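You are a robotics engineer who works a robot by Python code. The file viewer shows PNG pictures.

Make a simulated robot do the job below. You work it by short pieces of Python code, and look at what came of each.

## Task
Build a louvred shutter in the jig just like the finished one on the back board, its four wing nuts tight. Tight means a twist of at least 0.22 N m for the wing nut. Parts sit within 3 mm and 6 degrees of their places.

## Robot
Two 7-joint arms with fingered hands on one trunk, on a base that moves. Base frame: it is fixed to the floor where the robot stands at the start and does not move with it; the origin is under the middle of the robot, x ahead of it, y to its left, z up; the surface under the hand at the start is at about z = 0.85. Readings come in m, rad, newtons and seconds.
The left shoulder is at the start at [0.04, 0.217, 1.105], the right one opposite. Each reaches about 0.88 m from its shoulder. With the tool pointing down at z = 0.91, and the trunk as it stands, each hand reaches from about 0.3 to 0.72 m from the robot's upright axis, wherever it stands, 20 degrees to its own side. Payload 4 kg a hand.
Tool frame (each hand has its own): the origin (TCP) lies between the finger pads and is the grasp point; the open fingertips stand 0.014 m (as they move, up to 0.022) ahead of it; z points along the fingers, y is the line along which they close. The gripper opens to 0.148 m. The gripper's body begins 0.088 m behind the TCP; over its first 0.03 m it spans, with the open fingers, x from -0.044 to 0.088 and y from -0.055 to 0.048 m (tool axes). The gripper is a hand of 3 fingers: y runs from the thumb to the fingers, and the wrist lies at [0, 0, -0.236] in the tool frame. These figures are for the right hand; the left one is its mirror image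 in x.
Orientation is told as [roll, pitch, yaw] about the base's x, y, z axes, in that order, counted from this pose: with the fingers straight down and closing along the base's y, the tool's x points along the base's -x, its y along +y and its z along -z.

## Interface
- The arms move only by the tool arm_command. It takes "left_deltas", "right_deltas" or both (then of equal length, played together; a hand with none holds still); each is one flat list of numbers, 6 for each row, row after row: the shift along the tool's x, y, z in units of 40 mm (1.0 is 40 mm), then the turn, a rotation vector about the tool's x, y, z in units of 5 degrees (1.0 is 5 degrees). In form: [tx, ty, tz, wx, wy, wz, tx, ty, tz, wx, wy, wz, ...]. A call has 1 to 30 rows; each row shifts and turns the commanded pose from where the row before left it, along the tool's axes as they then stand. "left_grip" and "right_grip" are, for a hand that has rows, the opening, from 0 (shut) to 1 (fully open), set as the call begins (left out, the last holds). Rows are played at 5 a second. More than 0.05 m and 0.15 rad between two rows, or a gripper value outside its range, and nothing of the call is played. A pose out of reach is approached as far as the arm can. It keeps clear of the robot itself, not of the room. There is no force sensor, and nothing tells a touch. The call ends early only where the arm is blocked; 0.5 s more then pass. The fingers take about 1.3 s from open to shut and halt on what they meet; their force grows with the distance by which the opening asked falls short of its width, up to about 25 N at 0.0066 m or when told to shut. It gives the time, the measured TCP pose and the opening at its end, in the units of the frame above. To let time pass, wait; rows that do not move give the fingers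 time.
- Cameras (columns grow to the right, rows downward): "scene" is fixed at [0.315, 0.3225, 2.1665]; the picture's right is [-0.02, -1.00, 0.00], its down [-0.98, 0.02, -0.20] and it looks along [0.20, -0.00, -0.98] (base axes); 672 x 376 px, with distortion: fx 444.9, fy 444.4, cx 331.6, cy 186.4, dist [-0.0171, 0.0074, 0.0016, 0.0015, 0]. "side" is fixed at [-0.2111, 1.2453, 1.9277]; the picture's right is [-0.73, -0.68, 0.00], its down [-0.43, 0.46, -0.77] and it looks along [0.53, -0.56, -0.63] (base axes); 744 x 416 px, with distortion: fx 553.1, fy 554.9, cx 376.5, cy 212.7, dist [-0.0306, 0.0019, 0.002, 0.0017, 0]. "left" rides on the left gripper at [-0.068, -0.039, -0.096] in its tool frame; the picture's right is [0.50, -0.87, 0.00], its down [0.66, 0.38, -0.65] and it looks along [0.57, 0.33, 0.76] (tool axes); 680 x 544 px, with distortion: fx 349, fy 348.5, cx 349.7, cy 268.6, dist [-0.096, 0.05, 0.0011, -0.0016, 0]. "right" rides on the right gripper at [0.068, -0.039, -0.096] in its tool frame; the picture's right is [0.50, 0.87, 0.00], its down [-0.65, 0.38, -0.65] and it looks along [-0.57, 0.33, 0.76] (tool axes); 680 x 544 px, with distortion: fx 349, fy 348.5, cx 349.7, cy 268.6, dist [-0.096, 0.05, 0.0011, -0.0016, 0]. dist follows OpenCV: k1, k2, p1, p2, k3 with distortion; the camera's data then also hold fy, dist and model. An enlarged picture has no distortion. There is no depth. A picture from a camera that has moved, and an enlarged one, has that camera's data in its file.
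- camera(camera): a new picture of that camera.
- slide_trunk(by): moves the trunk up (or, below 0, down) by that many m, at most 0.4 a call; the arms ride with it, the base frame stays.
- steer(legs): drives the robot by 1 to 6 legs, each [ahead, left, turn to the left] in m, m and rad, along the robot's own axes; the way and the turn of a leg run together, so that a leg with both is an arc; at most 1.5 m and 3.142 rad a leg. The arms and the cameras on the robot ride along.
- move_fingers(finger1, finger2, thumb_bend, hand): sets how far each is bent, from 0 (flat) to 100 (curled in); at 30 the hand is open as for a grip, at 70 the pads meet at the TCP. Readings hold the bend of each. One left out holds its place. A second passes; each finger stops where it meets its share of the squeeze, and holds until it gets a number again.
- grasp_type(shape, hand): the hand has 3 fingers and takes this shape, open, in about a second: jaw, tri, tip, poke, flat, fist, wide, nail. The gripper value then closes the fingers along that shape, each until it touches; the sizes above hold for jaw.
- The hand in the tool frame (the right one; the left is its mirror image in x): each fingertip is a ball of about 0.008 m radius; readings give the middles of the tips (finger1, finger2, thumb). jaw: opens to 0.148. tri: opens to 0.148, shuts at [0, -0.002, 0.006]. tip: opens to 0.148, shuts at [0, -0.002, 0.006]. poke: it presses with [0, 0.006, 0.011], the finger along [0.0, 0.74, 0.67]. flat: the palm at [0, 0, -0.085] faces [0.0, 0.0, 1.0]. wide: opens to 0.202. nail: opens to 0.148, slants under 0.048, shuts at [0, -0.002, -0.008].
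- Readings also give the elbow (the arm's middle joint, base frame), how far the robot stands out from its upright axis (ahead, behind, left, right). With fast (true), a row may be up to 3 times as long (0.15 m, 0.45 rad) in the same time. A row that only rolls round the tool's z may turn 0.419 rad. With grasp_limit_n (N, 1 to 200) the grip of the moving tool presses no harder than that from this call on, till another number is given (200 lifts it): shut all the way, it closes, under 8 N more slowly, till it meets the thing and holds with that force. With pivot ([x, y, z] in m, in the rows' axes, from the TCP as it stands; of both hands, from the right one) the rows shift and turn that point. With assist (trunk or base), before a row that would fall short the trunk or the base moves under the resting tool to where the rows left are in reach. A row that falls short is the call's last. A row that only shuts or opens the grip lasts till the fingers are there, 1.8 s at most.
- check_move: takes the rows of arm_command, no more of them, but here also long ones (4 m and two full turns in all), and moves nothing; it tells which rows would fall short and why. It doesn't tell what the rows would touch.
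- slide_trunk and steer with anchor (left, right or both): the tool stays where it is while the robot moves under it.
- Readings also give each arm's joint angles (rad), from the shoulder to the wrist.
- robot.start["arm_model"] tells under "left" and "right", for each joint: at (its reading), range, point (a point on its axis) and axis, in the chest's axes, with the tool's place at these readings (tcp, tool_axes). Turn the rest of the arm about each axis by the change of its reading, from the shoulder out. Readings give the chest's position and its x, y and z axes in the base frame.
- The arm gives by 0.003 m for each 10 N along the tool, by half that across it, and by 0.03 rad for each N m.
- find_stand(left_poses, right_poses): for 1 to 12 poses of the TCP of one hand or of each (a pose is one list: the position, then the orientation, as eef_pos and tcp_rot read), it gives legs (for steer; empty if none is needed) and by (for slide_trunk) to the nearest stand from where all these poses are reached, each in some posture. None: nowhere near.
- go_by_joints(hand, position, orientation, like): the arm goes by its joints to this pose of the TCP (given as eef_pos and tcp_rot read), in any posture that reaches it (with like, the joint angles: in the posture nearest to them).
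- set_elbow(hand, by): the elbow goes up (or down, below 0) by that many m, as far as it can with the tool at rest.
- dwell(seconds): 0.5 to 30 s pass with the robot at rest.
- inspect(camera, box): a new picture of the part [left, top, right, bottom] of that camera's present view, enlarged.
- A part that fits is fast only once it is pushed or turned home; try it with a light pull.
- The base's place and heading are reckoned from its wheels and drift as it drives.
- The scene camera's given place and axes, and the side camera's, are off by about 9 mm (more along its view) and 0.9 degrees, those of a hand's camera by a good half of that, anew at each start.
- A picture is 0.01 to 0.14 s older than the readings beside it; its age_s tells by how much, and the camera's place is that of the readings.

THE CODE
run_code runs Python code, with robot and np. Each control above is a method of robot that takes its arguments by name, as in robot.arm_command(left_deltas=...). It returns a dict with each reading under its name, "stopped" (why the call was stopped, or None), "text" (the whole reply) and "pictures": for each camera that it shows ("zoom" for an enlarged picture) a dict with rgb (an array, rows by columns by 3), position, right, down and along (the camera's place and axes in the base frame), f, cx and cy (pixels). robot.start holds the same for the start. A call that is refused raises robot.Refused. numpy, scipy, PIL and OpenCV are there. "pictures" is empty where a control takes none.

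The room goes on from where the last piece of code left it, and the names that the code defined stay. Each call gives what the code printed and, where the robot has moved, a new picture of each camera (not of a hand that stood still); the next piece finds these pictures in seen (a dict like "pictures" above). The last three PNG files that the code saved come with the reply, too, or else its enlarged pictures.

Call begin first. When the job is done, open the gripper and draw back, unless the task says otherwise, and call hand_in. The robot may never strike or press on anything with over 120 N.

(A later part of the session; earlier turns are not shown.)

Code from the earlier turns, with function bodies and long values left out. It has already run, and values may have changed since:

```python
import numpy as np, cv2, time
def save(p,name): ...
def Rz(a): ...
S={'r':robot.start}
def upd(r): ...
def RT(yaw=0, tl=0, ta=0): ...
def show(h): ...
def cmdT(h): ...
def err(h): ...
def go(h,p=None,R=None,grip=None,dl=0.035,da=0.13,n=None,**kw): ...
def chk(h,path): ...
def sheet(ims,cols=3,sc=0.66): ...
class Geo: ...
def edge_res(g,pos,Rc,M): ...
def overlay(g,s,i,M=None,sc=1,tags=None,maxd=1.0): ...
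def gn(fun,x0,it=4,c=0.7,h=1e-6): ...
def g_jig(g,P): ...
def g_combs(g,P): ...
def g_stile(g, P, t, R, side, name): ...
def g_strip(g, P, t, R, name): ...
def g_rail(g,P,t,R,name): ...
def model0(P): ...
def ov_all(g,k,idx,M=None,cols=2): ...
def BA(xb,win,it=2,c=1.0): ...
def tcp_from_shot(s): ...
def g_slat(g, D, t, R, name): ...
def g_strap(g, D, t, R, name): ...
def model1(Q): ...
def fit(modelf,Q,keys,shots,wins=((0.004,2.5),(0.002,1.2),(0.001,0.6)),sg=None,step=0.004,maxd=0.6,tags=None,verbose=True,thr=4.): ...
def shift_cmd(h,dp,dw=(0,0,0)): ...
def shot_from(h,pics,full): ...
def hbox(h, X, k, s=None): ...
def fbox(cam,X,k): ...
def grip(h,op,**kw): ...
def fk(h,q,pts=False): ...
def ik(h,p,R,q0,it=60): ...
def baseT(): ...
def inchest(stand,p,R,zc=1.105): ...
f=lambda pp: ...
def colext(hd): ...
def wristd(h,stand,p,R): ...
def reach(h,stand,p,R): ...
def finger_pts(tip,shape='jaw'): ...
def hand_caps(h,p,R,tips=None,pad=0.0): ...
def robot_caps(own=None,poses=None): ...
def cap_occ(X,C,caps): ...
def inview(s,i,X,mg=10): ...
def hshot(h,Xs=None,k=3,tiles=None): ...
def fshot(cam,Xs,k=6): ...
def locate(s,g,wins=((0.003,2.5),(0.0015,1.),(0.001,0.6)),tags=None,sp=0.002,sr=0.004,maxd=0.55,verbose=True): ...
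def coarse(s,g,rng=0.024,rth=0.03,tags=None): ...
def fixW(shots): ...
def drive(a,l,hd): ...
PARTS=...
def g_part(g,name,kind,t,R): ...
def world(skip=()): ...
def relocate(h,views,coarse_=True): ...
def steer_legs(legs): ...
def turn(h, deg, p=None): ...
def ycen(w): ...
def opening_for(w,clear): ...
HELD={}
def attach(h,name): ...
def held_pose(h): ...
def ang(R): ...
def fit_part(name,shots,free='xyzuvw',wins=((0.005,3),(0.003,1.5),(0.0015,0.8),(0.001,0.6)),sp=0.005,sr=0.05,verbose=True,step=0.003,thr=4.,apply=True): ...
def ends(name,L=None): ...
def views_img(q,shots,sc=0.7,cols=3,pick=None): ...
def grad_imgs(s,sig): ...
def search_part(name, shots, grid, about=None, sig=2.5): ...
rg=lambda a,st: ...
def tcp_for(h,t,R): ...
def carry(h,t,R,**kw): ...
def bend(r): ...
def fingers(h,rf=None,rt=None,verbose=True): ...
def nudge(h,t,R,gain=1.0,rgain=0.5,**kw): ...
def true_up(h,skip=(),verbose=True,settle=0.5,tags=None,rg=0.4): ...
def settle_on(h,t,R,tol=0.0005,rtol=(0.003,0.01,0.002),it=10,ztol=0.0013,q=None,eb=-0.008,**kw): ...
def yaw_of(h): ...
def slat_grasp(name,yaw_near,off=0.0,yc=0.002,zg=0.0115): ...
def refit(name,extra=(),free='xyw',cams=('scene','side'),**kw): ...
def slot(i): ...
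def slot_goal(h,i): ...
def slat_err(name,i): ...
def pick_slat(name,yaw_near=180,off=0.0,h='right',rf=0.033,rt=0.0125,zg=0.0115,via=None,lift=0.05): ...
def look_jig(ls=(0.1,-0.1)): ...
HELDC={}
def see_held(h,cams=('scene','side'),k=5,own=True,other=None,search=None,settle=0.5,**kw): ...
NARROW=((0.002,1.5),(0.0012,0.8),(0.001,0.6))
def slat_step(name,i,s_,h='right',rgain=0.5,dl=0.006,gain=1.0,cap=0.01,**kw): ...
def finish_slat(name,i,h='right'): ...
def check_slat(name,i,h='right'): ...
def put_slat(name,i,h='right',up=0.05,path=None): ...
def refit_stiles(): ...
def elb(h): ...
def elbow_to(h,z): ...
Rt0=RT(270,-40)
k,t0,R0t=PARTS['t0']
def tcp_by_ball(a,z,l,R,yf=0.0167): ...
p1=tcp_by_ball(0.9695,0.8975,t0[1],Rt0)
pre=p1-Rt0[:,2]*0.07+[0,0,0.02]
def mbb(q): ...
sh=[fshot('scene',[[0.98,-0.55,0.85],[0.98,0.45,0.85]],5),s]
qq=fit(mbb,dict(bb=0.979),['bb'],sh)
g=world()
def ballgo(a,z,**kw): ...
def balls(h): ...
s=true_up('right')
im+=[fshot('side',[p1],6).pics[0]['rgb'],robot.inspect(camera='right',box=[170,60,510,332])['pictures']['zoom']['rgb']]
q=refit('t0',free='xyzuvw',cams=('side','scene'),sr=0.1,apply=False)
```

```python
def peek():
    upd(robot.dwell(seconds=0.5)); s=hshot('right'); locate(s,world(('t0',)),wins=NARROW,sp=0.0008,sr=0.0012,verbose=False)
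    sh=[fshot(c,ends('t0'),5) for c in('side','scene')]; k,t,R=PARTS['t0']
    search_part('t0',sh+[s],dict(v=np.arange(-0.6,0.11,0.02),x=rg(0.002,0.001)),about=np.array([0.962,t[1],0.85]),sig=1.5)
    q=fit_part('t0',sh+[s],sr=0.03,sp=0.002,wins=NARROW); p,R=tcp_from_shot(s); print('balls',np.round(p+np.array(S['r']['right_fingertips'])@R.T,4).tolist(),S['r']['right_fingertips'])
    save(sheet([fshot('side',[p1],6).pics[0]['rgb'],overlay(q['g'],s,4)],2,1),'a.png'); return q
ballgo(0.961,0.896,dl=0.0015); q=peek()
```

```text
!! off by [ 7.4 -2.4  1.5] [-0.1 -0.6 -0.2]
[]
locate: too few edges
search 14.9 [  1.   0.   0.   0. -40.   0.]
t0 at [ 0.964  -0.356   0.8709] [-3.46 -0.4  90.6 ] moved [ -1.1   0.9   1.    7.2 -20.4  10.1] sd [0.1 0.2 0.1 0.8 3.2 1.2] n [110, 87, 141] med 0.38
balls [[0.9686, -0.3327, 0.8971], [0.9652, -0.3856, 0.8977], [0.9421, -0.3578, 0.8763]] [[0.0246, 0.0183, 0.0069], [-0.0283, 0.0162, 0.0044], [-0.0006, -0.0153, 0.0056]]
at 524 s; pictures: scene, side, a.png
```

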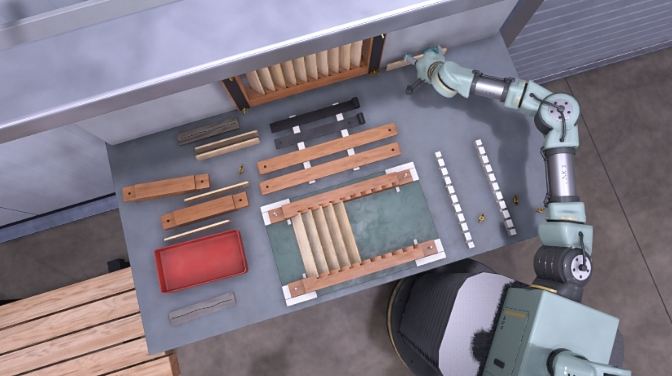

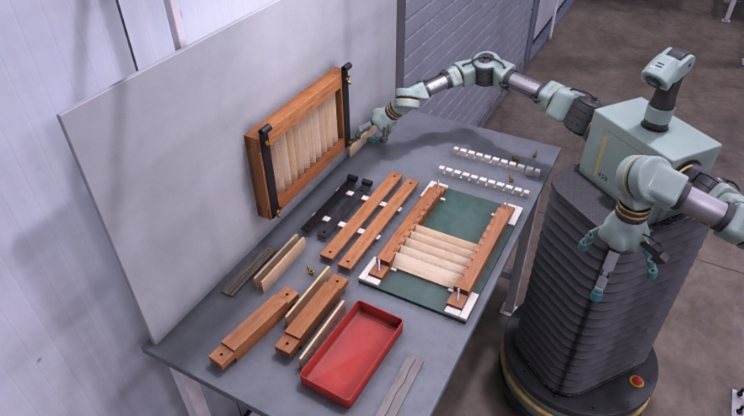

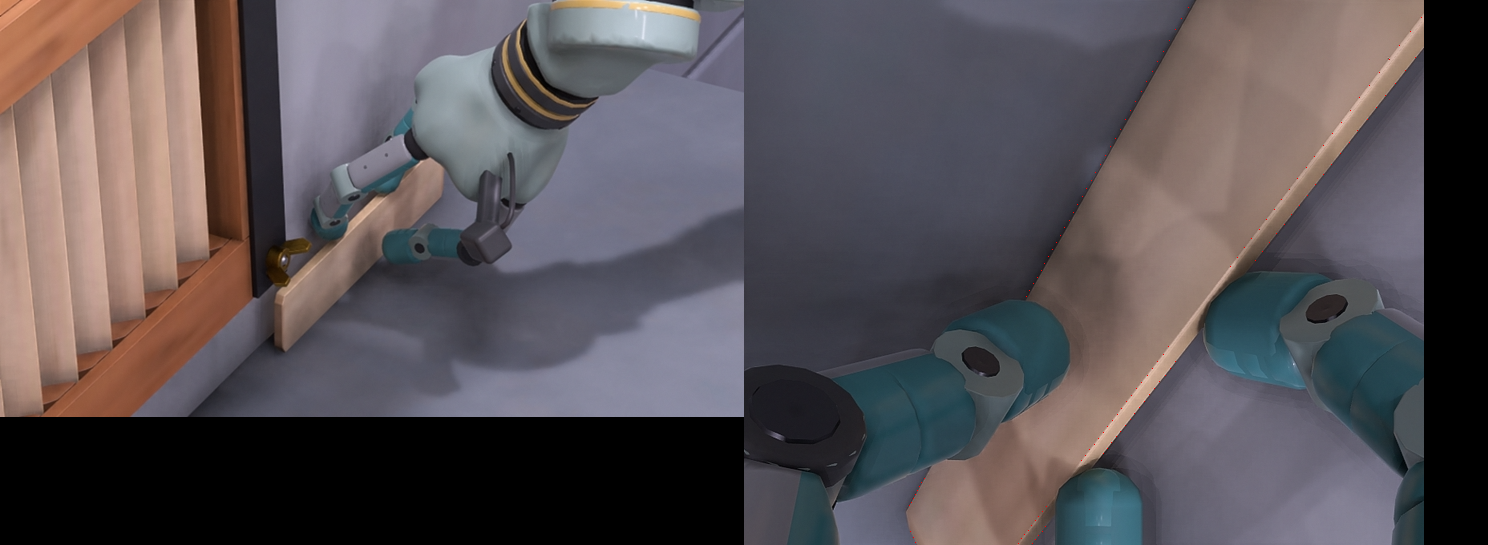

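```python
def peek():
    upd(robot.dwell(seconds=0.5)); s=hshot('right'); 
    sh=[fshot(c,ends('t0'),5) for c in('side','scene')]; k,t,R=PARTS['t0']
    search_part('t0',sh,dict(v=np.arange(-0.6,0.11,0.02),x=rg(0.002,0.001)),about=np.array([0.962,t[1],0.85]),sig=1.5)
    q=fit_part('t0',sh,sr=0.03,sp=0.002,wins=NARROW); p,R=tcp_from_shot(s); print('balls',np.round(p+np.array(S['r']['right_fingertips'])@R.T,4).tolist(),S['r']['right_fingertips'])
    save(sheet([fshot('side',[p1],6).pics[0]['rgb'],overlay(q['g'],s,4)],2,1),'a.png'); return q
ballgo(0.955,0.896,dl=0.002); q=peek()
```

```text
!! off by [ 5.3 -1.7 -0.1] [-0.  -0.3 -0.2]
[]
search 16.5 [   0.    0.    0.    0. -540.    0.]
t0 at [ 0.9531 -0.3559  0.8679] [-3.497e+01  7.000e-02  8.963e+01] moved [  0.2   0.1  -1.1  -1.8  -9.9 -19. ] sd [ 0.8  1.9  1.  14.3 12.9 10.7] n [66, 23] med 0.06
balls [[0.9591, -0.33, 0.8959], [0.9586, -0.3888, 0.8954], [0.9343, -0.3594, 0.8749]] [[0.0288, 0.0171, 0.0055], [-0.03, 0.0166, 0.0057], [-0.0006, -0.0153, 0.0056]]
at 526 s; pictures: scene, right, side, a.png
```

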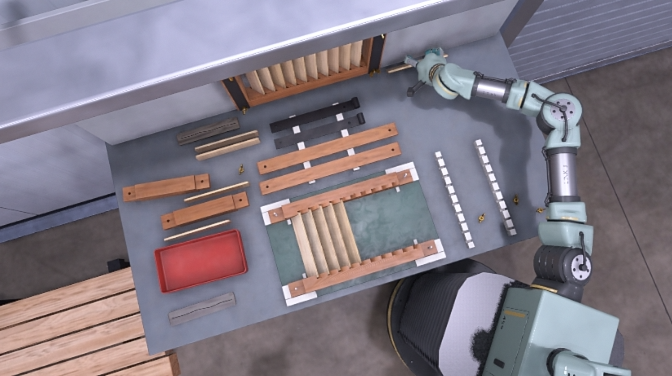

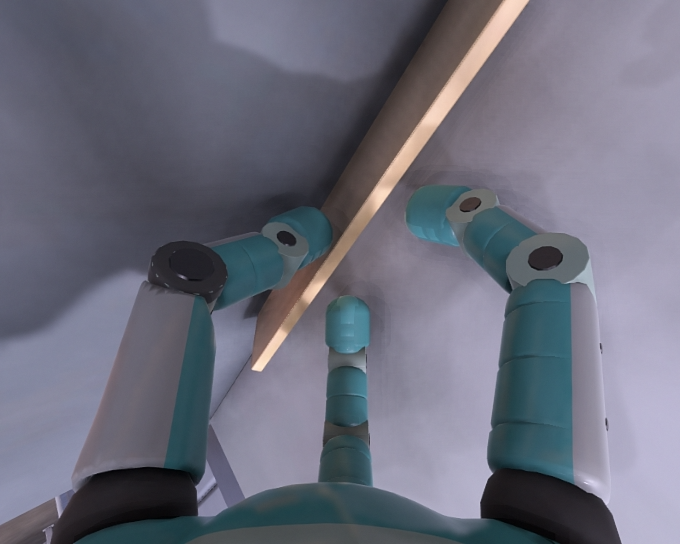

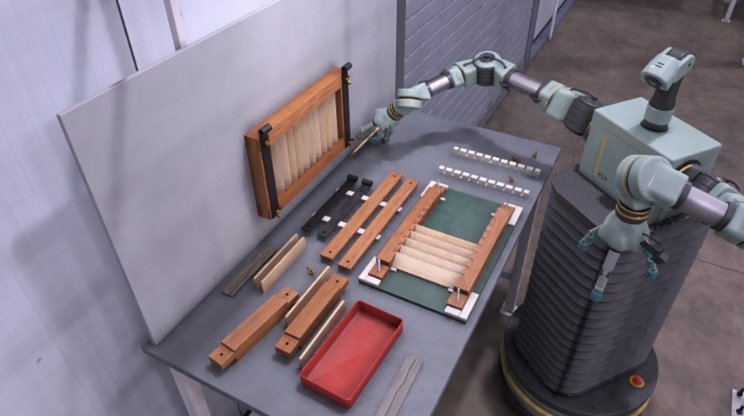

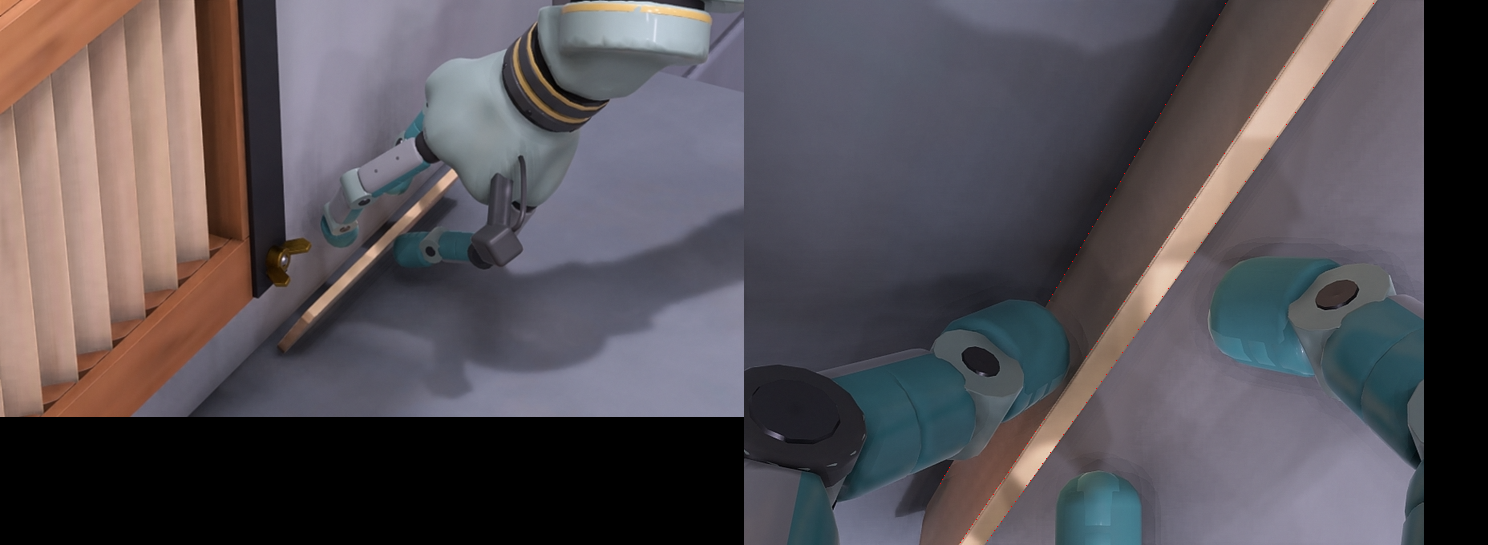

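```python
p,R=cmdT('right'); go('right',p+np.array([0.574,0,-0.819])*0.006+np.array([-0.819,0,-0.574])*0.001,dl=0.002); upd(robot.dwell(seconds=0.5))
fingers('right',0.0225,0.004); upd(robot.dwell(seconds=0.7))
p,R=cmdT('right'); go('right',p+[-0.004,0,0.01],dl=0.003); go('right',p+[-0.04,0,0.04],dl=0.01); go('right',p+[-0.12,0,0.07],dl=0.02)
s=true_up('right',skip=('t0',))
HELD['right']=('t0',np.array([0,0.003,0.018]),np.diag([1.,-1,-1])); HELDC['right']=None; held_pose('right')
sh=[s]; search_part('t0',sh,dict(y=rg(0.003,0.001),x=rg(0.004,0.001),z=rg(0.004,0.001),v=rg(0.16,0.02)),sig=3); attach('right','t0')
q=see_held('right',sr=0.05,sp=0.003,wins=((0.003,2),)+NARROW); print(np.round(HELD['right'][1]*1000,1),ang(HELD['right'][2]))
save(views_img(q,q['shots'],1,2,[0,2,5,8]),'a.png')
```

```text
!! off by [ 5.9 -1.2 -1.5] [-0.  -0.3 -0.2]
[]
tips [[19.0, 10.6, 5.9], [-18.8, 11.1, 6.1], [0.0, -5.8, 5.3]] [62.0, 63.0, 71.0]
!! off by [ 5.4 -3.  -0.9] [-0.  -0.3 -0.1]
[]
locate: too few edges
true-cmd [ 2.9 -2.9 -1.2 -0.1 -3.7 -4.3] n 0 med 9.00 inl 0.00
search 15.3 [-3.  1. -4.  0. 20.  0.]
locate: too few edges
t0 at [ 0.8356 -0.3571  0.9373] [-38.42   0.59  90.23] moved [  0.9   1.7  -0.1 -10.2   9.    5.7] sd [0.3 0.2 0.2 2.3 1.6 3.9] n [75, 3, 125] med 0.29
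[ 2.7 -1.2 19.8] [-178.34   -0.24   -0.63]
at 535 s; pictures: scene, right, side, a.png
```

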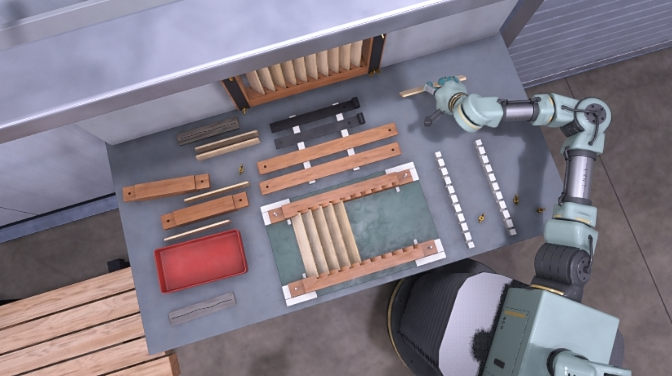

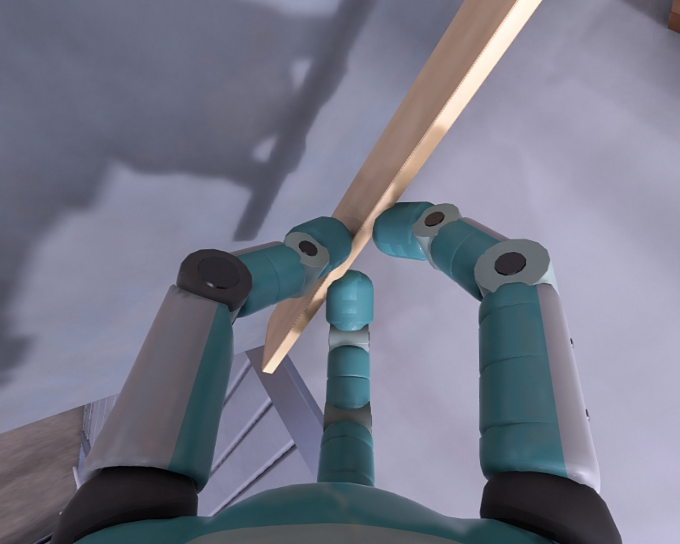

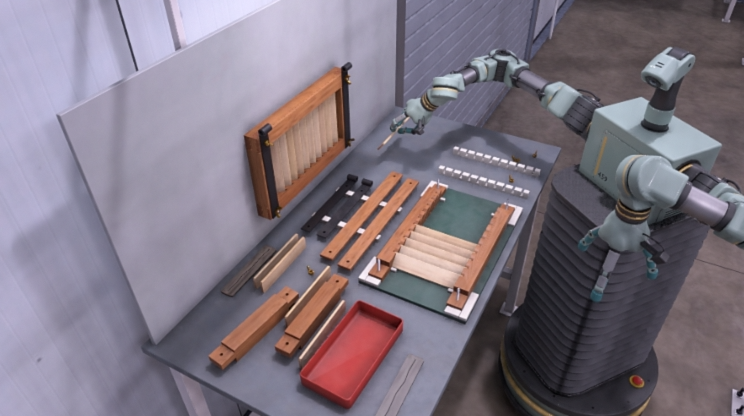

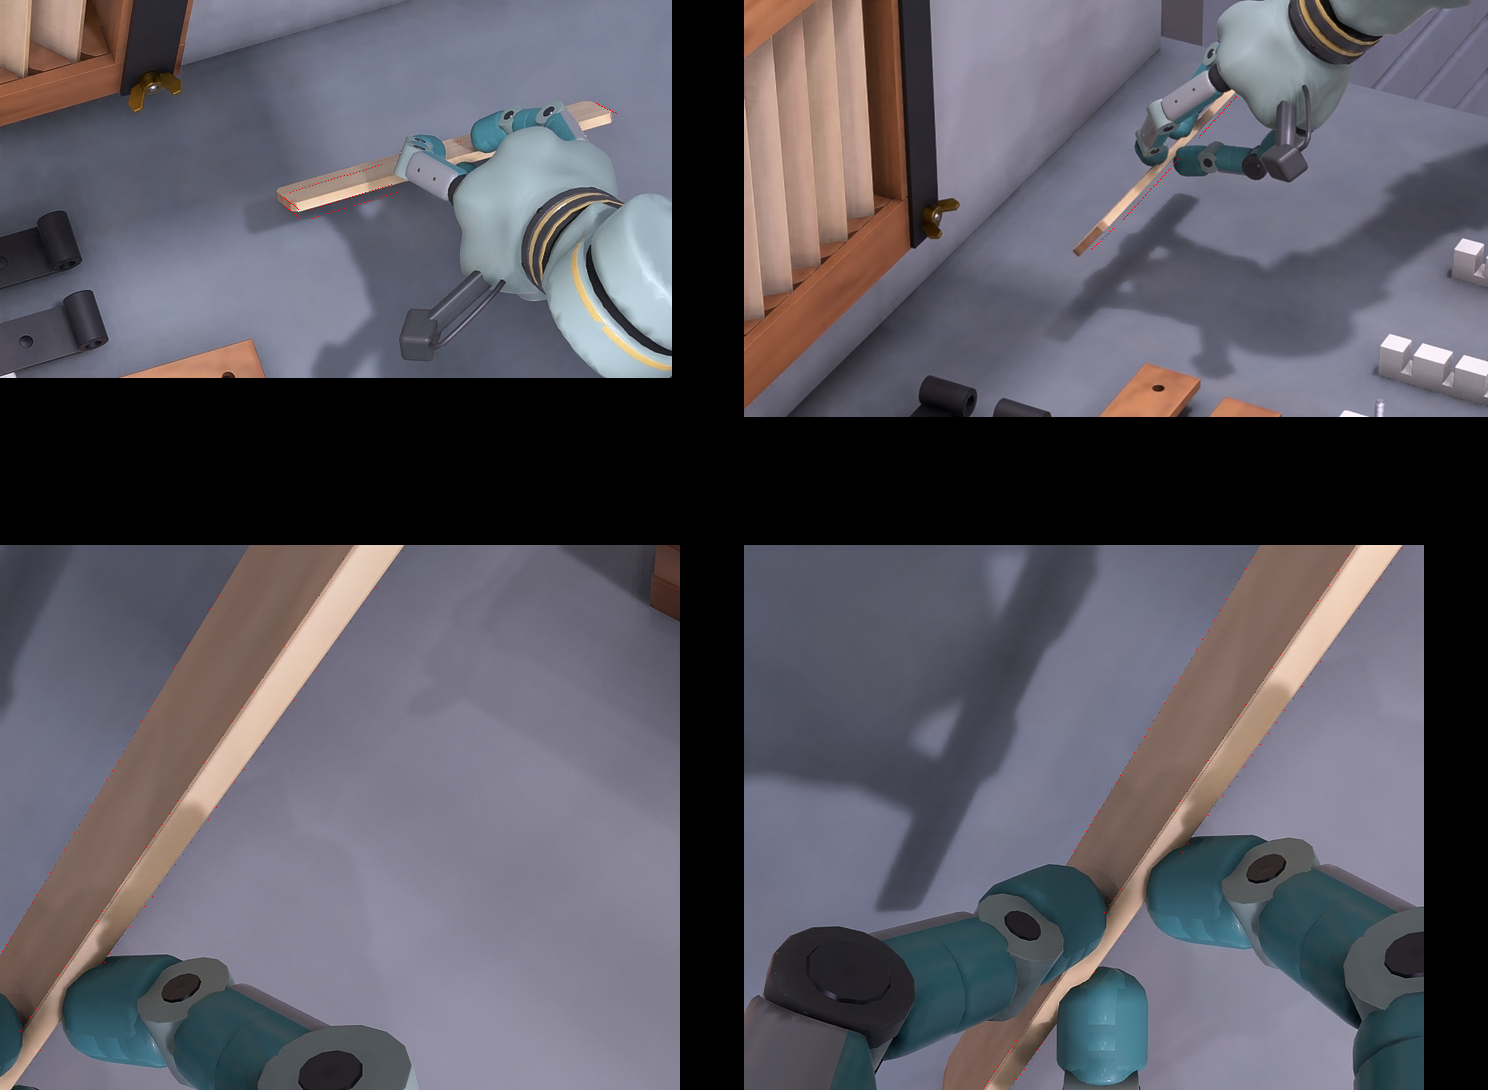

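```python
sh=q['shots']; search_part('t0',sh,dict(y=rg(0.002,0.002),x=np.arange(-0.002,0.012,0.001),z=np.arange(-0.008,0.004,0.001),v=rg(0.21,0.03)),sig=2)
q=fit_part('t0',sh,sr=0.05,sp=0.003,wins=NARROW); attach('right','t0'); s=sh[2]; HELDC['right']=('t0',s.Rc.T@(q['t']-s.pos),s.Rc.T@q['R']); print(np.round(HELD['right'][1]*1000,1),ang(HELD['right'][2]))
save(views_img(q,sh,1,2,[0,2,5,8]),'a.png')
```

```text
search 18.5 [ 6.  2. -4.  0. 30.  0.]
t0 at [ 0.8412 -0.3551  0.9335] [-37.11   1.21  89.25] moved [ -0.4   0.1   0.3 -10.9  -7.1 -17.3] sd [0.1 0.2 0.1 1.2 1.4 1.6] n [90, 46, 129] med 0.21
[ 4.8  0.7 26.3] [-177.02   -1.34   -0.28]
at 535 s; pictures: a.png
```

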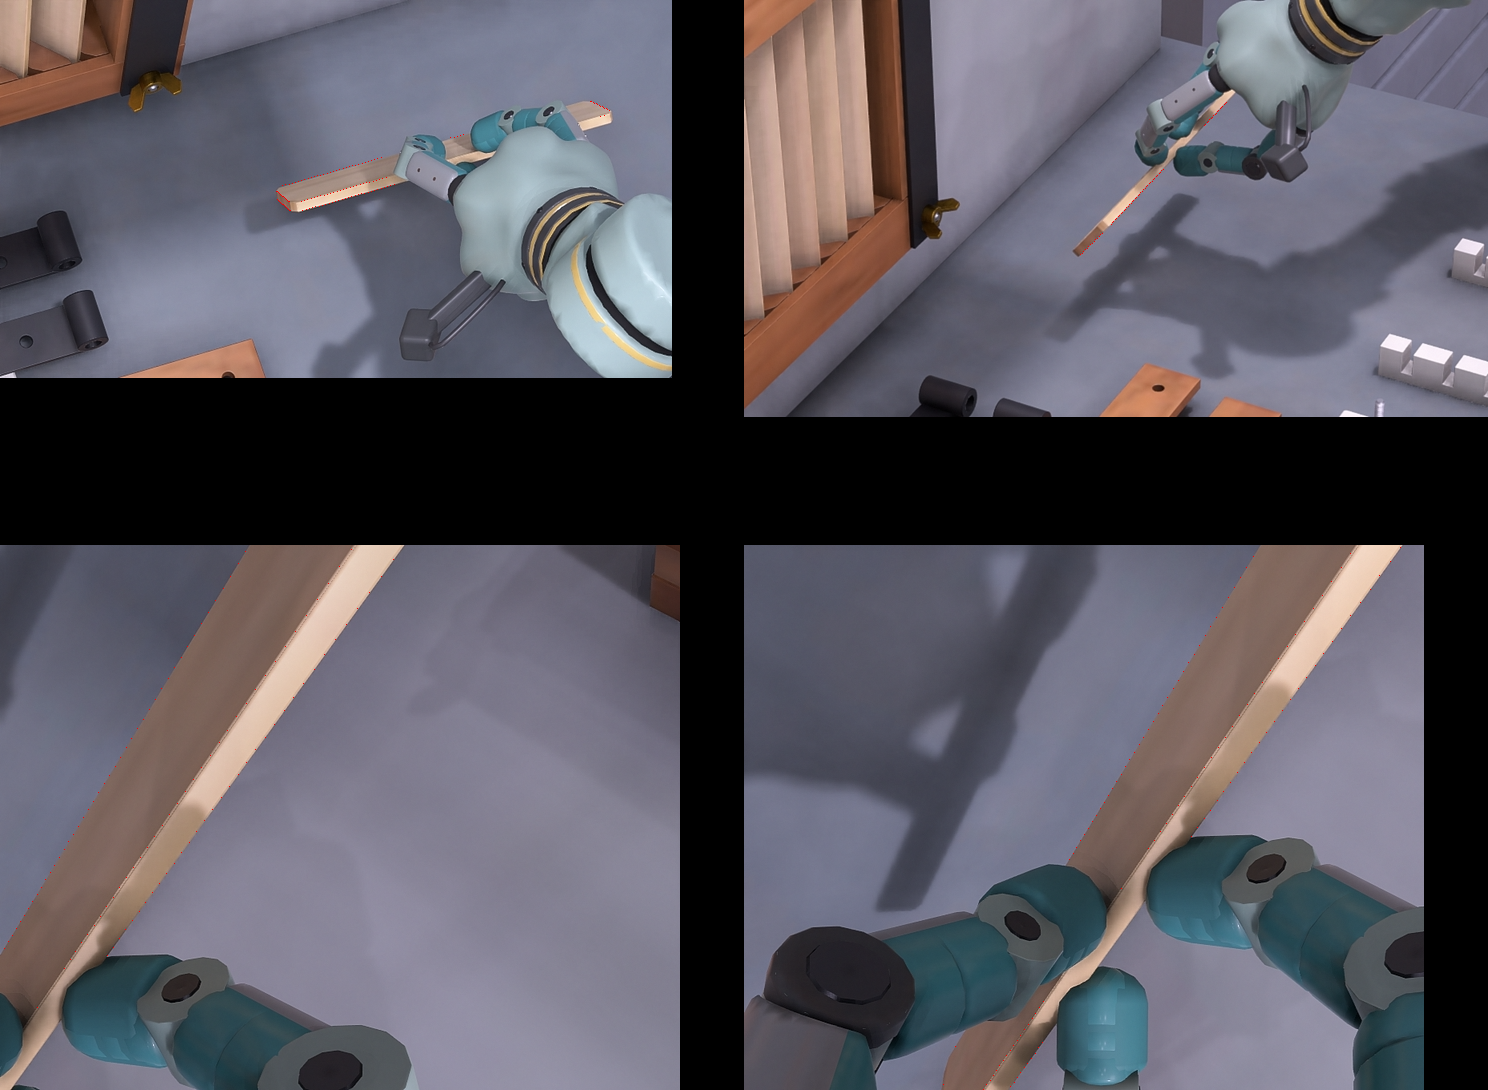

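```python
k,t,R=PARTS['t0']; Ru=Rz(np.pi/2); tu=np.array([0.78,-0.38,0.85+0.0198])
carry('right',tu+[0,0,0.02],Ru,dl=0.012,da=0.06); q=see_held('right',sr=0.03,sp=0.002,wins=((0.003,2),)+NARROW); print(np.round(HELD['right'][1]*1000,1))
if q['_med']<0.3:
    carry('right',tu+[0,0,0.004],Ru,dl=0.006); q=see_held('right',sr=0.02,sp=0.0015,wins=NARROW)
    carry('right',tu+[0,0,-0.0003],Ru,dl=0.002); q=see_held('right',sr=0.02,sp=0.0015,wins=NARROW)
save(views_img(q,q['shots'],1,2,[0,2,5,8]),'a.png')
```

```text
t0 at [ 0.7823 -0.382   0.887 ] [ 0.64  0.98 89.59] moved [  1.3  -3.9  -3.5 -18.8   6.8  -5. ] sd [0.1 0.3 0.3 2.6 1.6 1. ] n [66, 116, 134] med 0.39
[ 2.7  2.8 29.1]
at 539 s; pictures: scene, right, side, a.png
```

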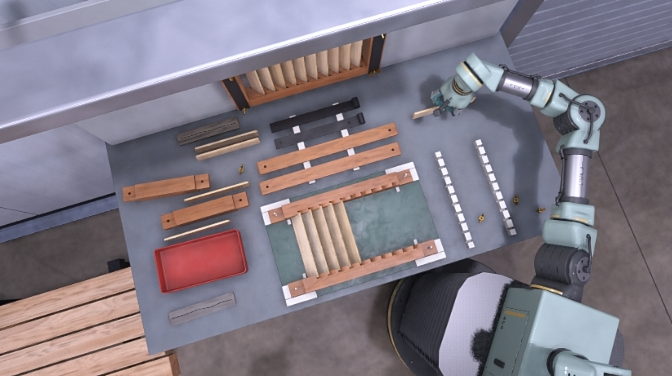

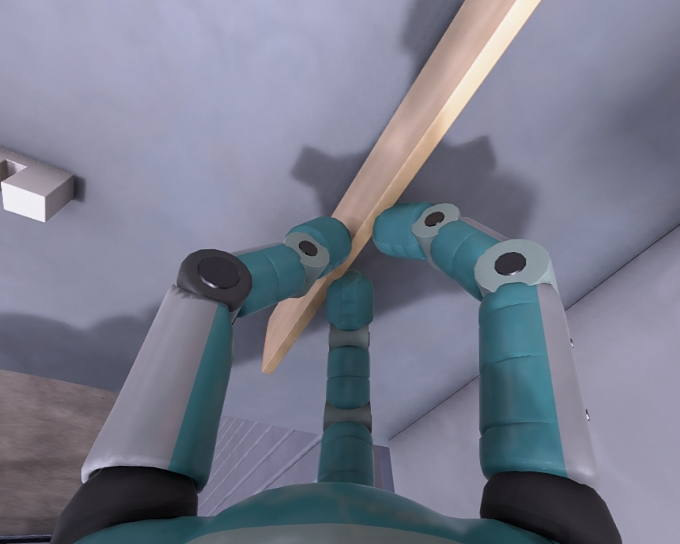

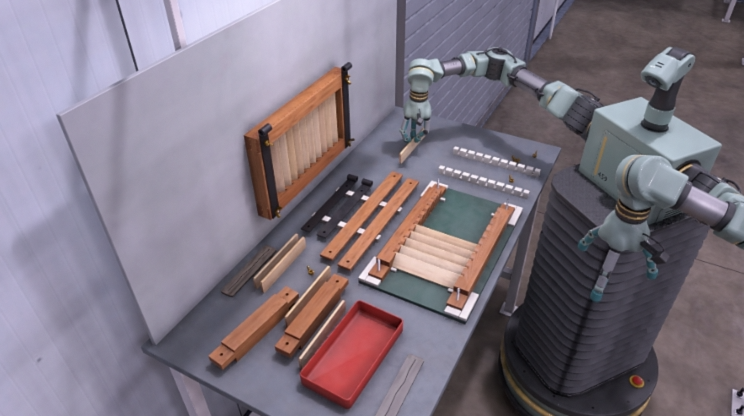

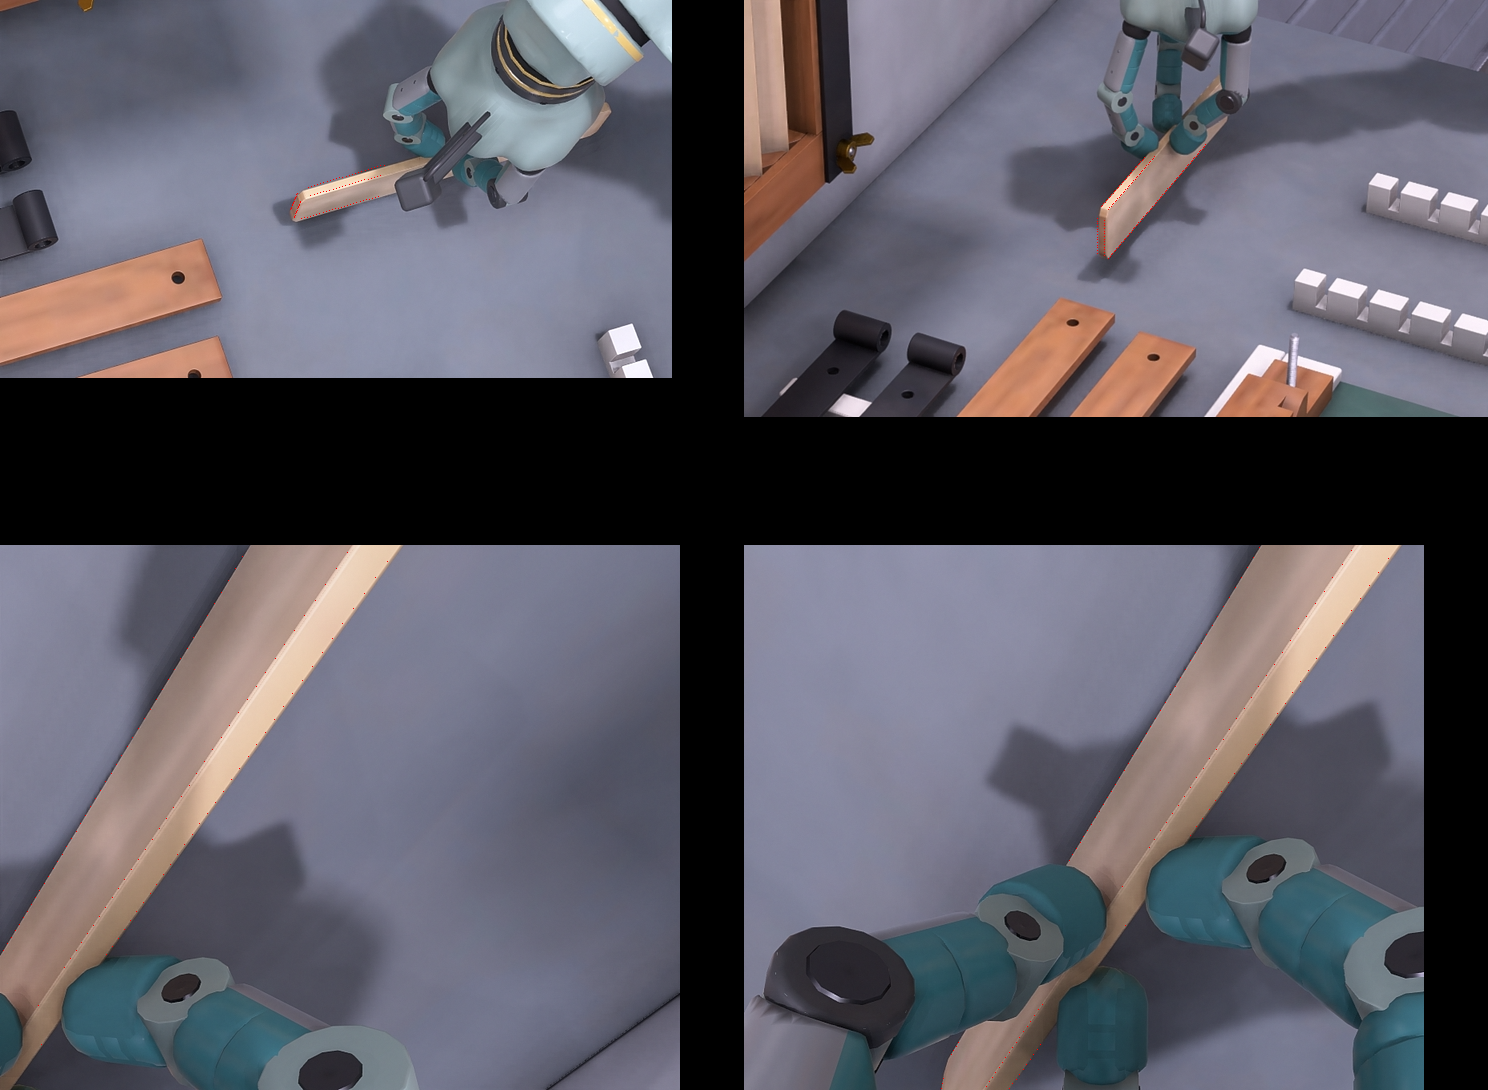

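```python
def fixed_held(h,search=True,**kw):
    upd(robot.dwell(seconds=0.5)); name=HELD[h][0]; held_pose(h); sh=[fshot(c,ends(name),6) for c in('scene','side')]
    if search: search_part(name,sh,dict(x=rg(0.003,0.001),y=rg(0.003,0.001),z=rg(0.004,0.001)),sig=1.5)
    q=fit_part(name,sh,sr=0.02,sp=0.0015,wins=NARROW); attach(h,name); q['shots']=sh; return q
q=fixed_held('right')
carry('right',tu+[0,0,0.004],Ru,dl=0.006); q=fixed_held('right')
carry('right',tu+[0,0,-0.0005],Ru,dl=0.002); q=fixed_held('right')
save(views_img(q,q['shots'],1,2),'a.png')
```

```text
search 19.2 [-1.  1.  0.  0.  0.  0.]
t0 at [ 0.7809 -0.3801  0.8886] [2.000e-02 3.100e-01 8.986e+01] moved [ -0.4   0.9   1.6  11.6 -10.9   4.7] sd [0.4 0.3 0.7 8.5 3.  5.1] n [66, 117] med 0.08
search 19.1 [0. 1. 0. 0. 0. 0.]
t0 at [ 0.7797 -0.3793  0.8745] [-8.000e-02 -2.100e-01  8.991e+01] moved [-0.3 -0.3  0.7  3.6 -1.4 -1.7] sd [0.4 0.3 0.7 8.4 3.  5.1] n [68, 118] med 0.08
search 18.5 [ 1. -1. -1.  0.  0.  0.]
t0 at [ 0.7803 -0.3801  0.8693] [-0.15 -0.36 89.96] moved [-0.7  0.9  1.   6.3 -2.6 -0.7] sd [0.4 0.3 0.7 8.6 3.1 5.2] n [68, 116] med 0.09
at 542 s; pictures: scene, right, side, a.png
```

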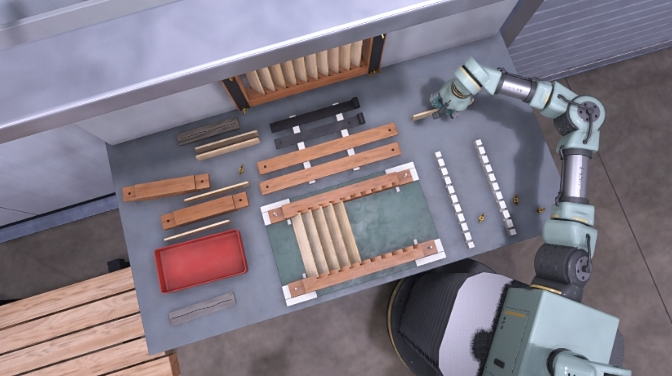

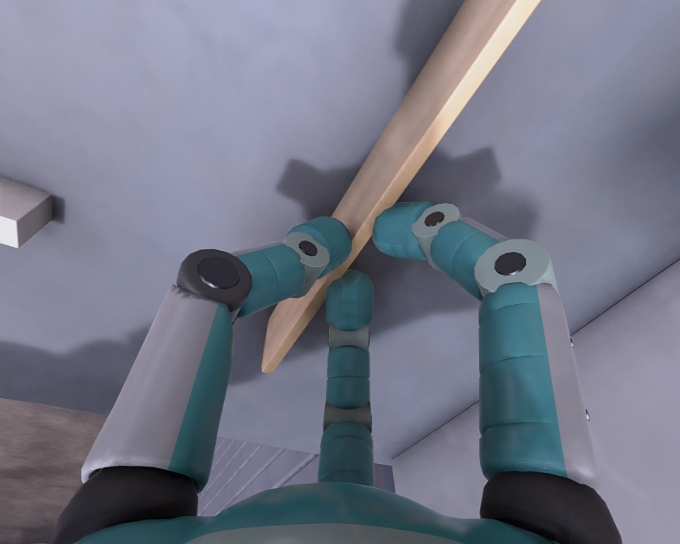

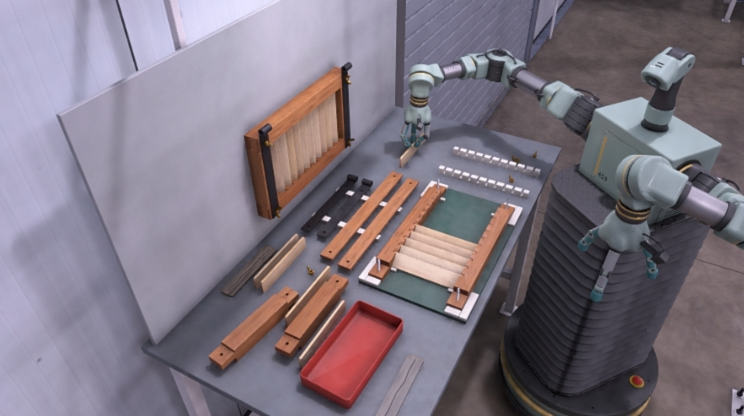

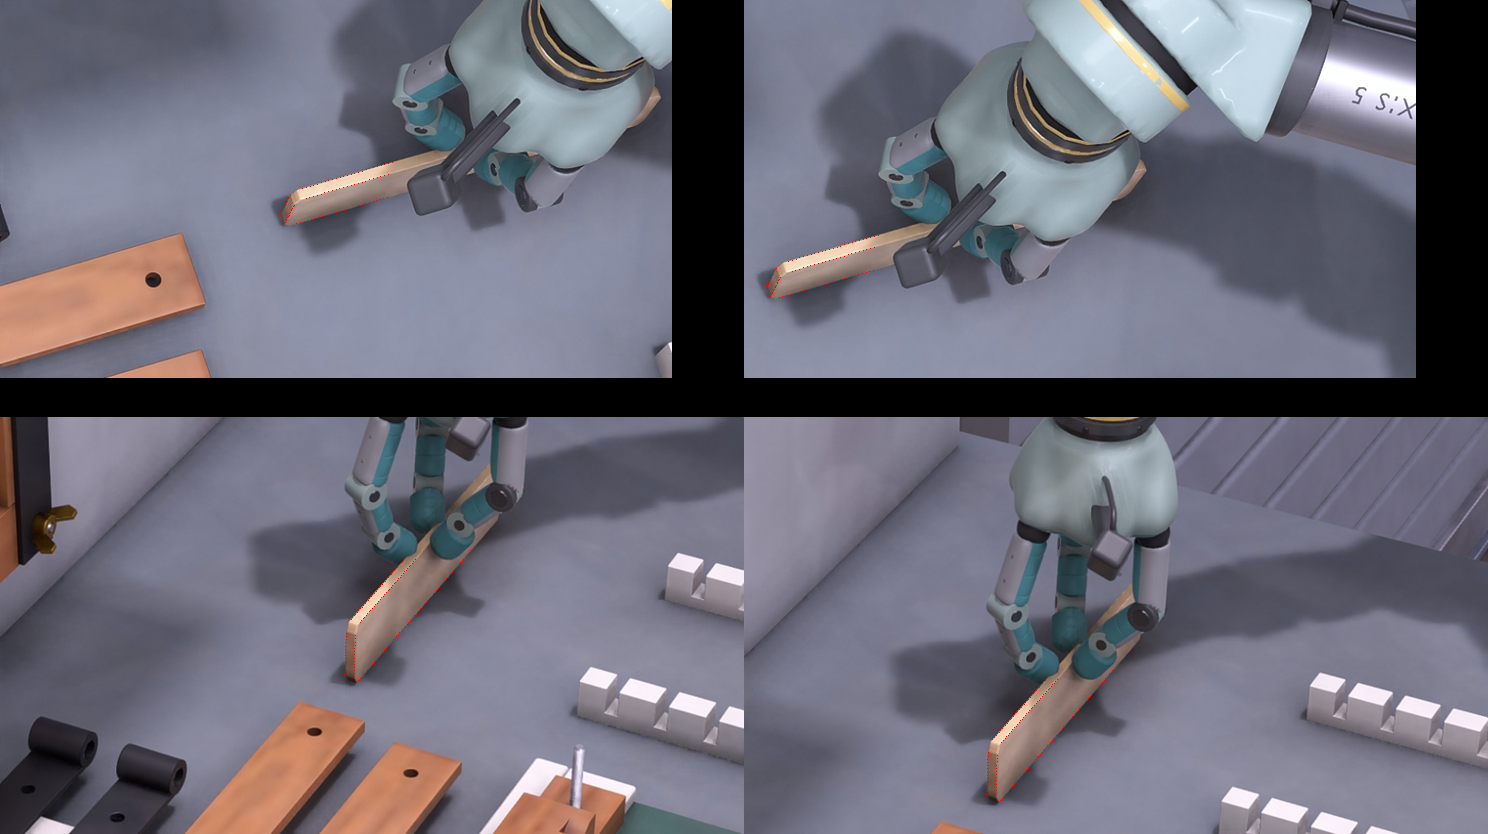

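```python
p,R=cmdT('right'); go('right',p-[0,0,0.001]); fingers('right',0.031,0.0125); del HELD['right']; HELDC['right']=None; upd(robot.dwell(seconds=0.5))
k,t,R=PARTS['t0']; PARTS['t0']=(k,np.r_[t[:2],0.8698],Rz(np.radians(ang(R)[2]))); q=refit('t0',wins=NARROW)
if q['_med']<0.25:
    s=true_up('right'); pg,Rg=slat_grasp('t0',270); print(pg-cmdT('right')[0])
    go('right',pg,Rg,dl=0.004); upd(robot.dwell(seconds=0.5)); fingers('right',0.0225,0.004); upd(robot.dwell(seconds=0.7))
    attach('right','t0'); p,R=cmdT('right'); go('right',p+[0,0,0.012],dl=0.004); go('right',p+[0,0,0.06],dl=0.012); go('right',[0.66,-0.33,0.97],RT(180))
    q=see_held('right',sr=0.1,search=dict(x=rg(0.003,0.001),y=rg(0.003,0.001),z=rg(0.004,0.001))); print(np.round(HELD['right'][1]*1000,1),ang(HELD['right'][2]))
    save(views_img(q,q['shots'],1,2,[0,2,5,8]),'a.png')
```

```text
tips [[27.6, 17.3, 4.8], [-27.1, 16.3, 5.9], [0.2, -14.8, 6.4]] [57.0, 57.0, 67.0]
t0 at [ 0.7798 -0.3801  0.8698] [ 0.    0.   89.76] moved [-0.4  0.   0.   0.   0.  -3.5] sd [0.1 0.3 1.7] n [67, 137] med 0.24
true-cmd [ 0.6  1.8  1.1  5.8  2.4 -6.2] n 183 med 0.31 inl 0.69
[-0.00018508  0.00417466 -0.00860979]
tips [[19.1, 12.1, 7.4], [-19.3, 12.4, 6.5], [0.4, -6.0, 4.7]] [62.0, 62.0, 71.0]
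search 17.7 [-2.  2.  1.  0.  0.  0.]
t0 at [ 0.6596 -0.332   0.952 ] [ 3.39  0.2  -1.29] moved [  1.6  -2.   -1.5  59.2   2.8 -22.6] sd [0.2 0.  0.1 1.2 1.4 0.7] n [72, 174, 154] med 0.12
[-0.4  2.  18. ] [-176.61   -0.2     1.29]
at 554 s; pictures: scene, right, side, a.png
```

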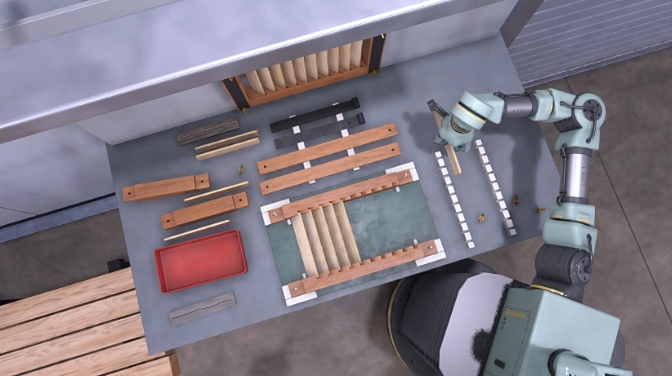

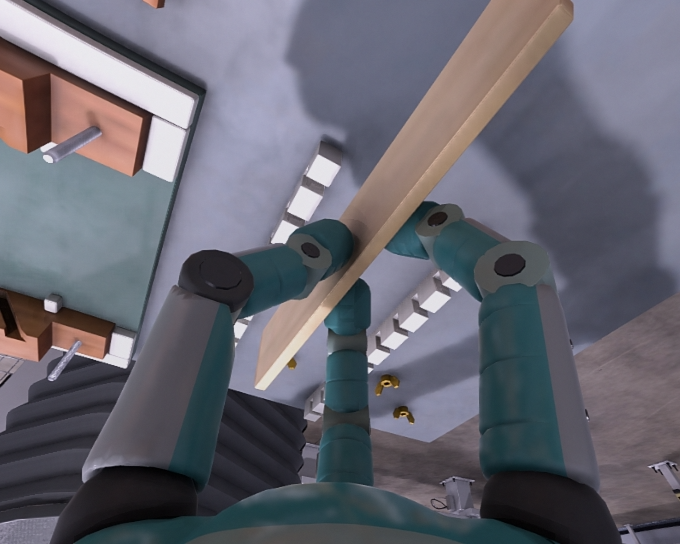

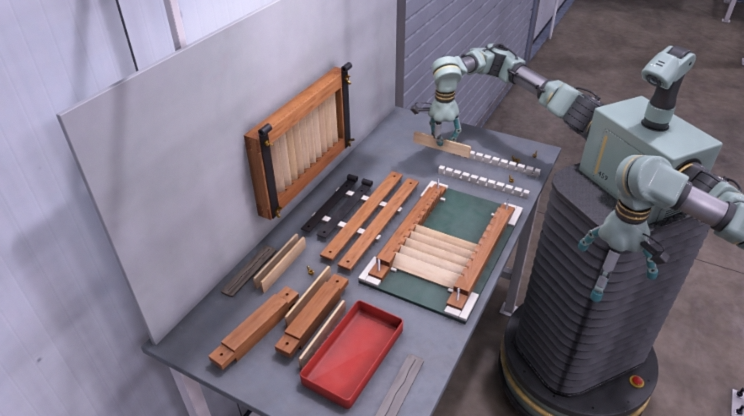

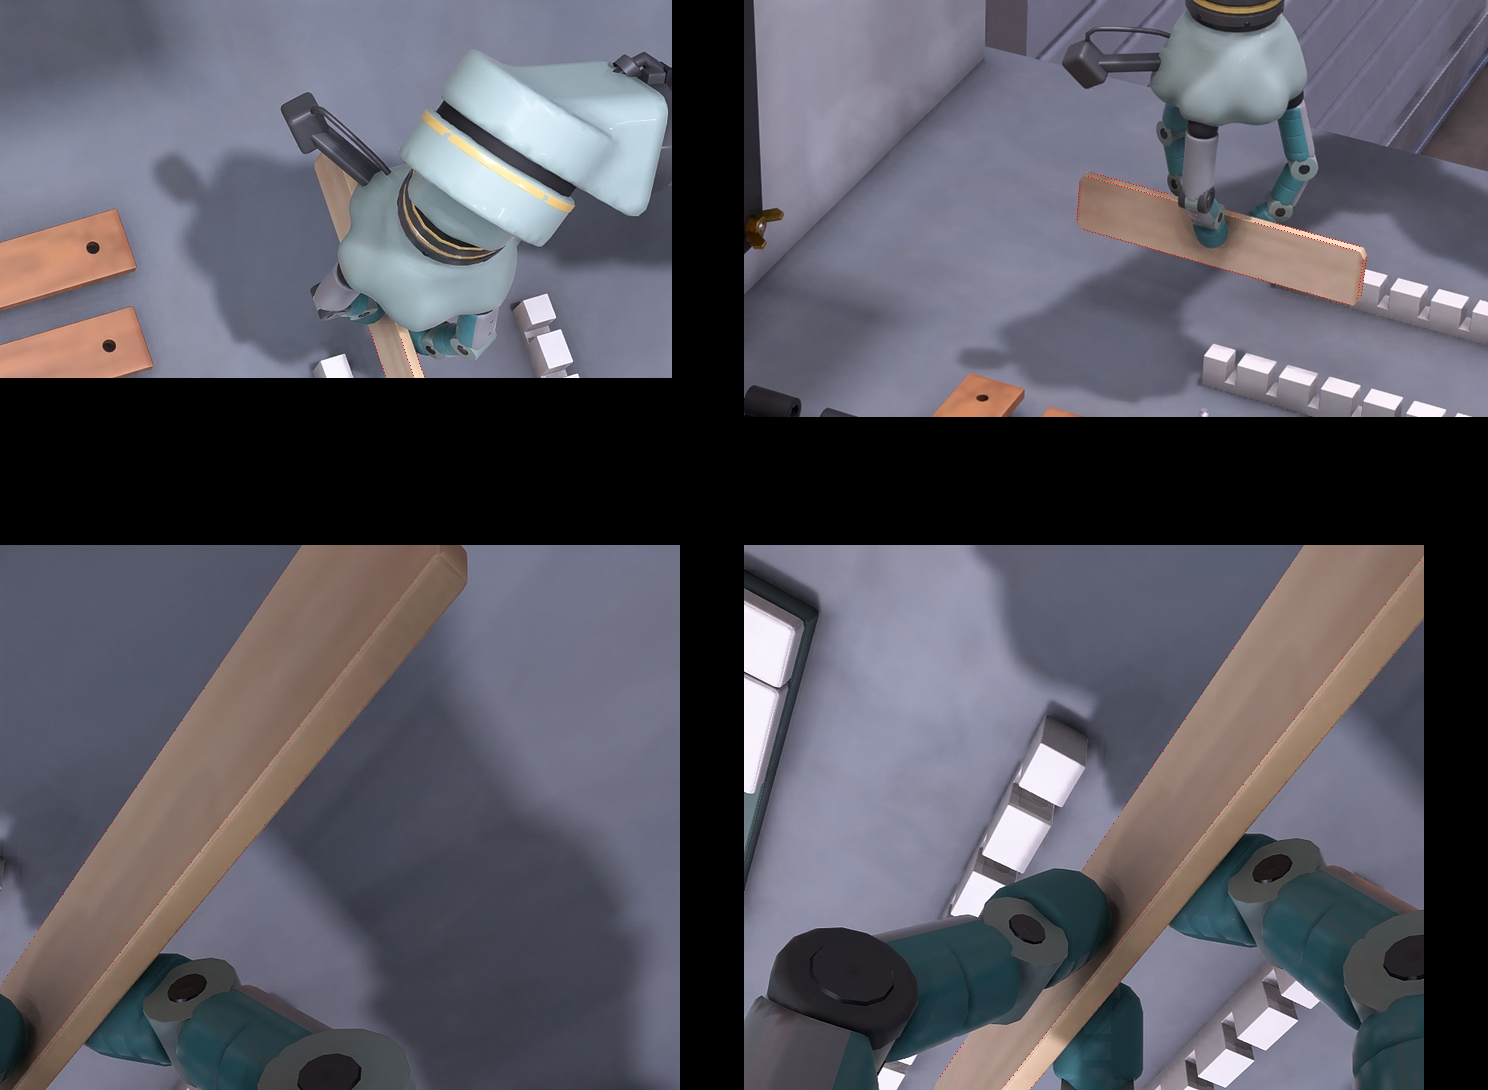

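```python
go('right',[0.62,-0.3,1.0],RT(180)); elbow_to('right',1.2); q,ok=put_slat('t0',5,path=[]); print(ok,elb('right')); refit_stiles(); look_jig()
```

```text
elbow [ 0.597 -0.574  1.167] -> [ 0.588 -0.577  1.198] [2.443, 1.286, -2.201, 2.011, -1.976, 2.059, -0.689]
t0 at [ 0.5016 -0.0603  0.9278] [44.19 -0.27 -0.18] moved [ -0.   -0.3   0.7 -14.3  -2.5  -2.8] sd [0.1 0.  0.1 1.2 1.1 0.5] n [149, 51, 156] med 0.15
{'a': np.float64(1.2), 'n': [0.6, 0.8], 's': [64.2, 65.3], 'tilt': np.float64(0.8)} [1.868, 1.072, -1.883, 2.323, -2.269, 1.007, 0.489]
  s 0.051 a 0.1 n [1.3, 0.8] s [50.9, 51.2] tilt 0.3 med 0.20 [153, 54, 156]
  s 0.051 a -0.7 n [-0.6, 0.2] s [50.5, 49.8] tilt -0.2 med 0.16 [151, 52, 156]
  s 0.036 a 0.4 n [-0.4, -0.1] s [36.5, 35.6] tilt -0.2 med 0.15 [149, 52, 153]
  s 0.02 a 0.2 n [0.4, 0.6] s [20.9, 20.0] tilt 0.3 med 0.32 [147, 49, 151]
  s 0.006 a 0.3 n [-0.0, -0.0] s [7.2, 6.5] tilt 0.9 med 0.26 [143, 45, 145]
  s -0.0003 a -0.1 n [0.9, 0.8] s [-0.2, -0.1] tilt 0.1 med 0.23 [84, 49, 144]
final a 0.0 n [0.5, 0.5] s [-0.2, -0.1] tilt -0.8 med 0.17 [116, 60, 148]
True [ 0.619 -0.465  1.173]
A at [3.905e-01 7.000e-04 8.620e-01] [  0.     0.   -89.98] moved [-0.  -0.   0.   0.   0.  -0.1] sd [0.  0.1 0.3] n [269, 172] med 0.28
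B at [6.102e-01 8.000e-04 8.620e-01] [  0.   0. -90.] moved [ 0.  -0.1  0.   0.   0.   0.1] sd [0.  0.1 0.2] n [228, 366] med 0.14
at 574 s; pictures: scene, right, side, a.png
```

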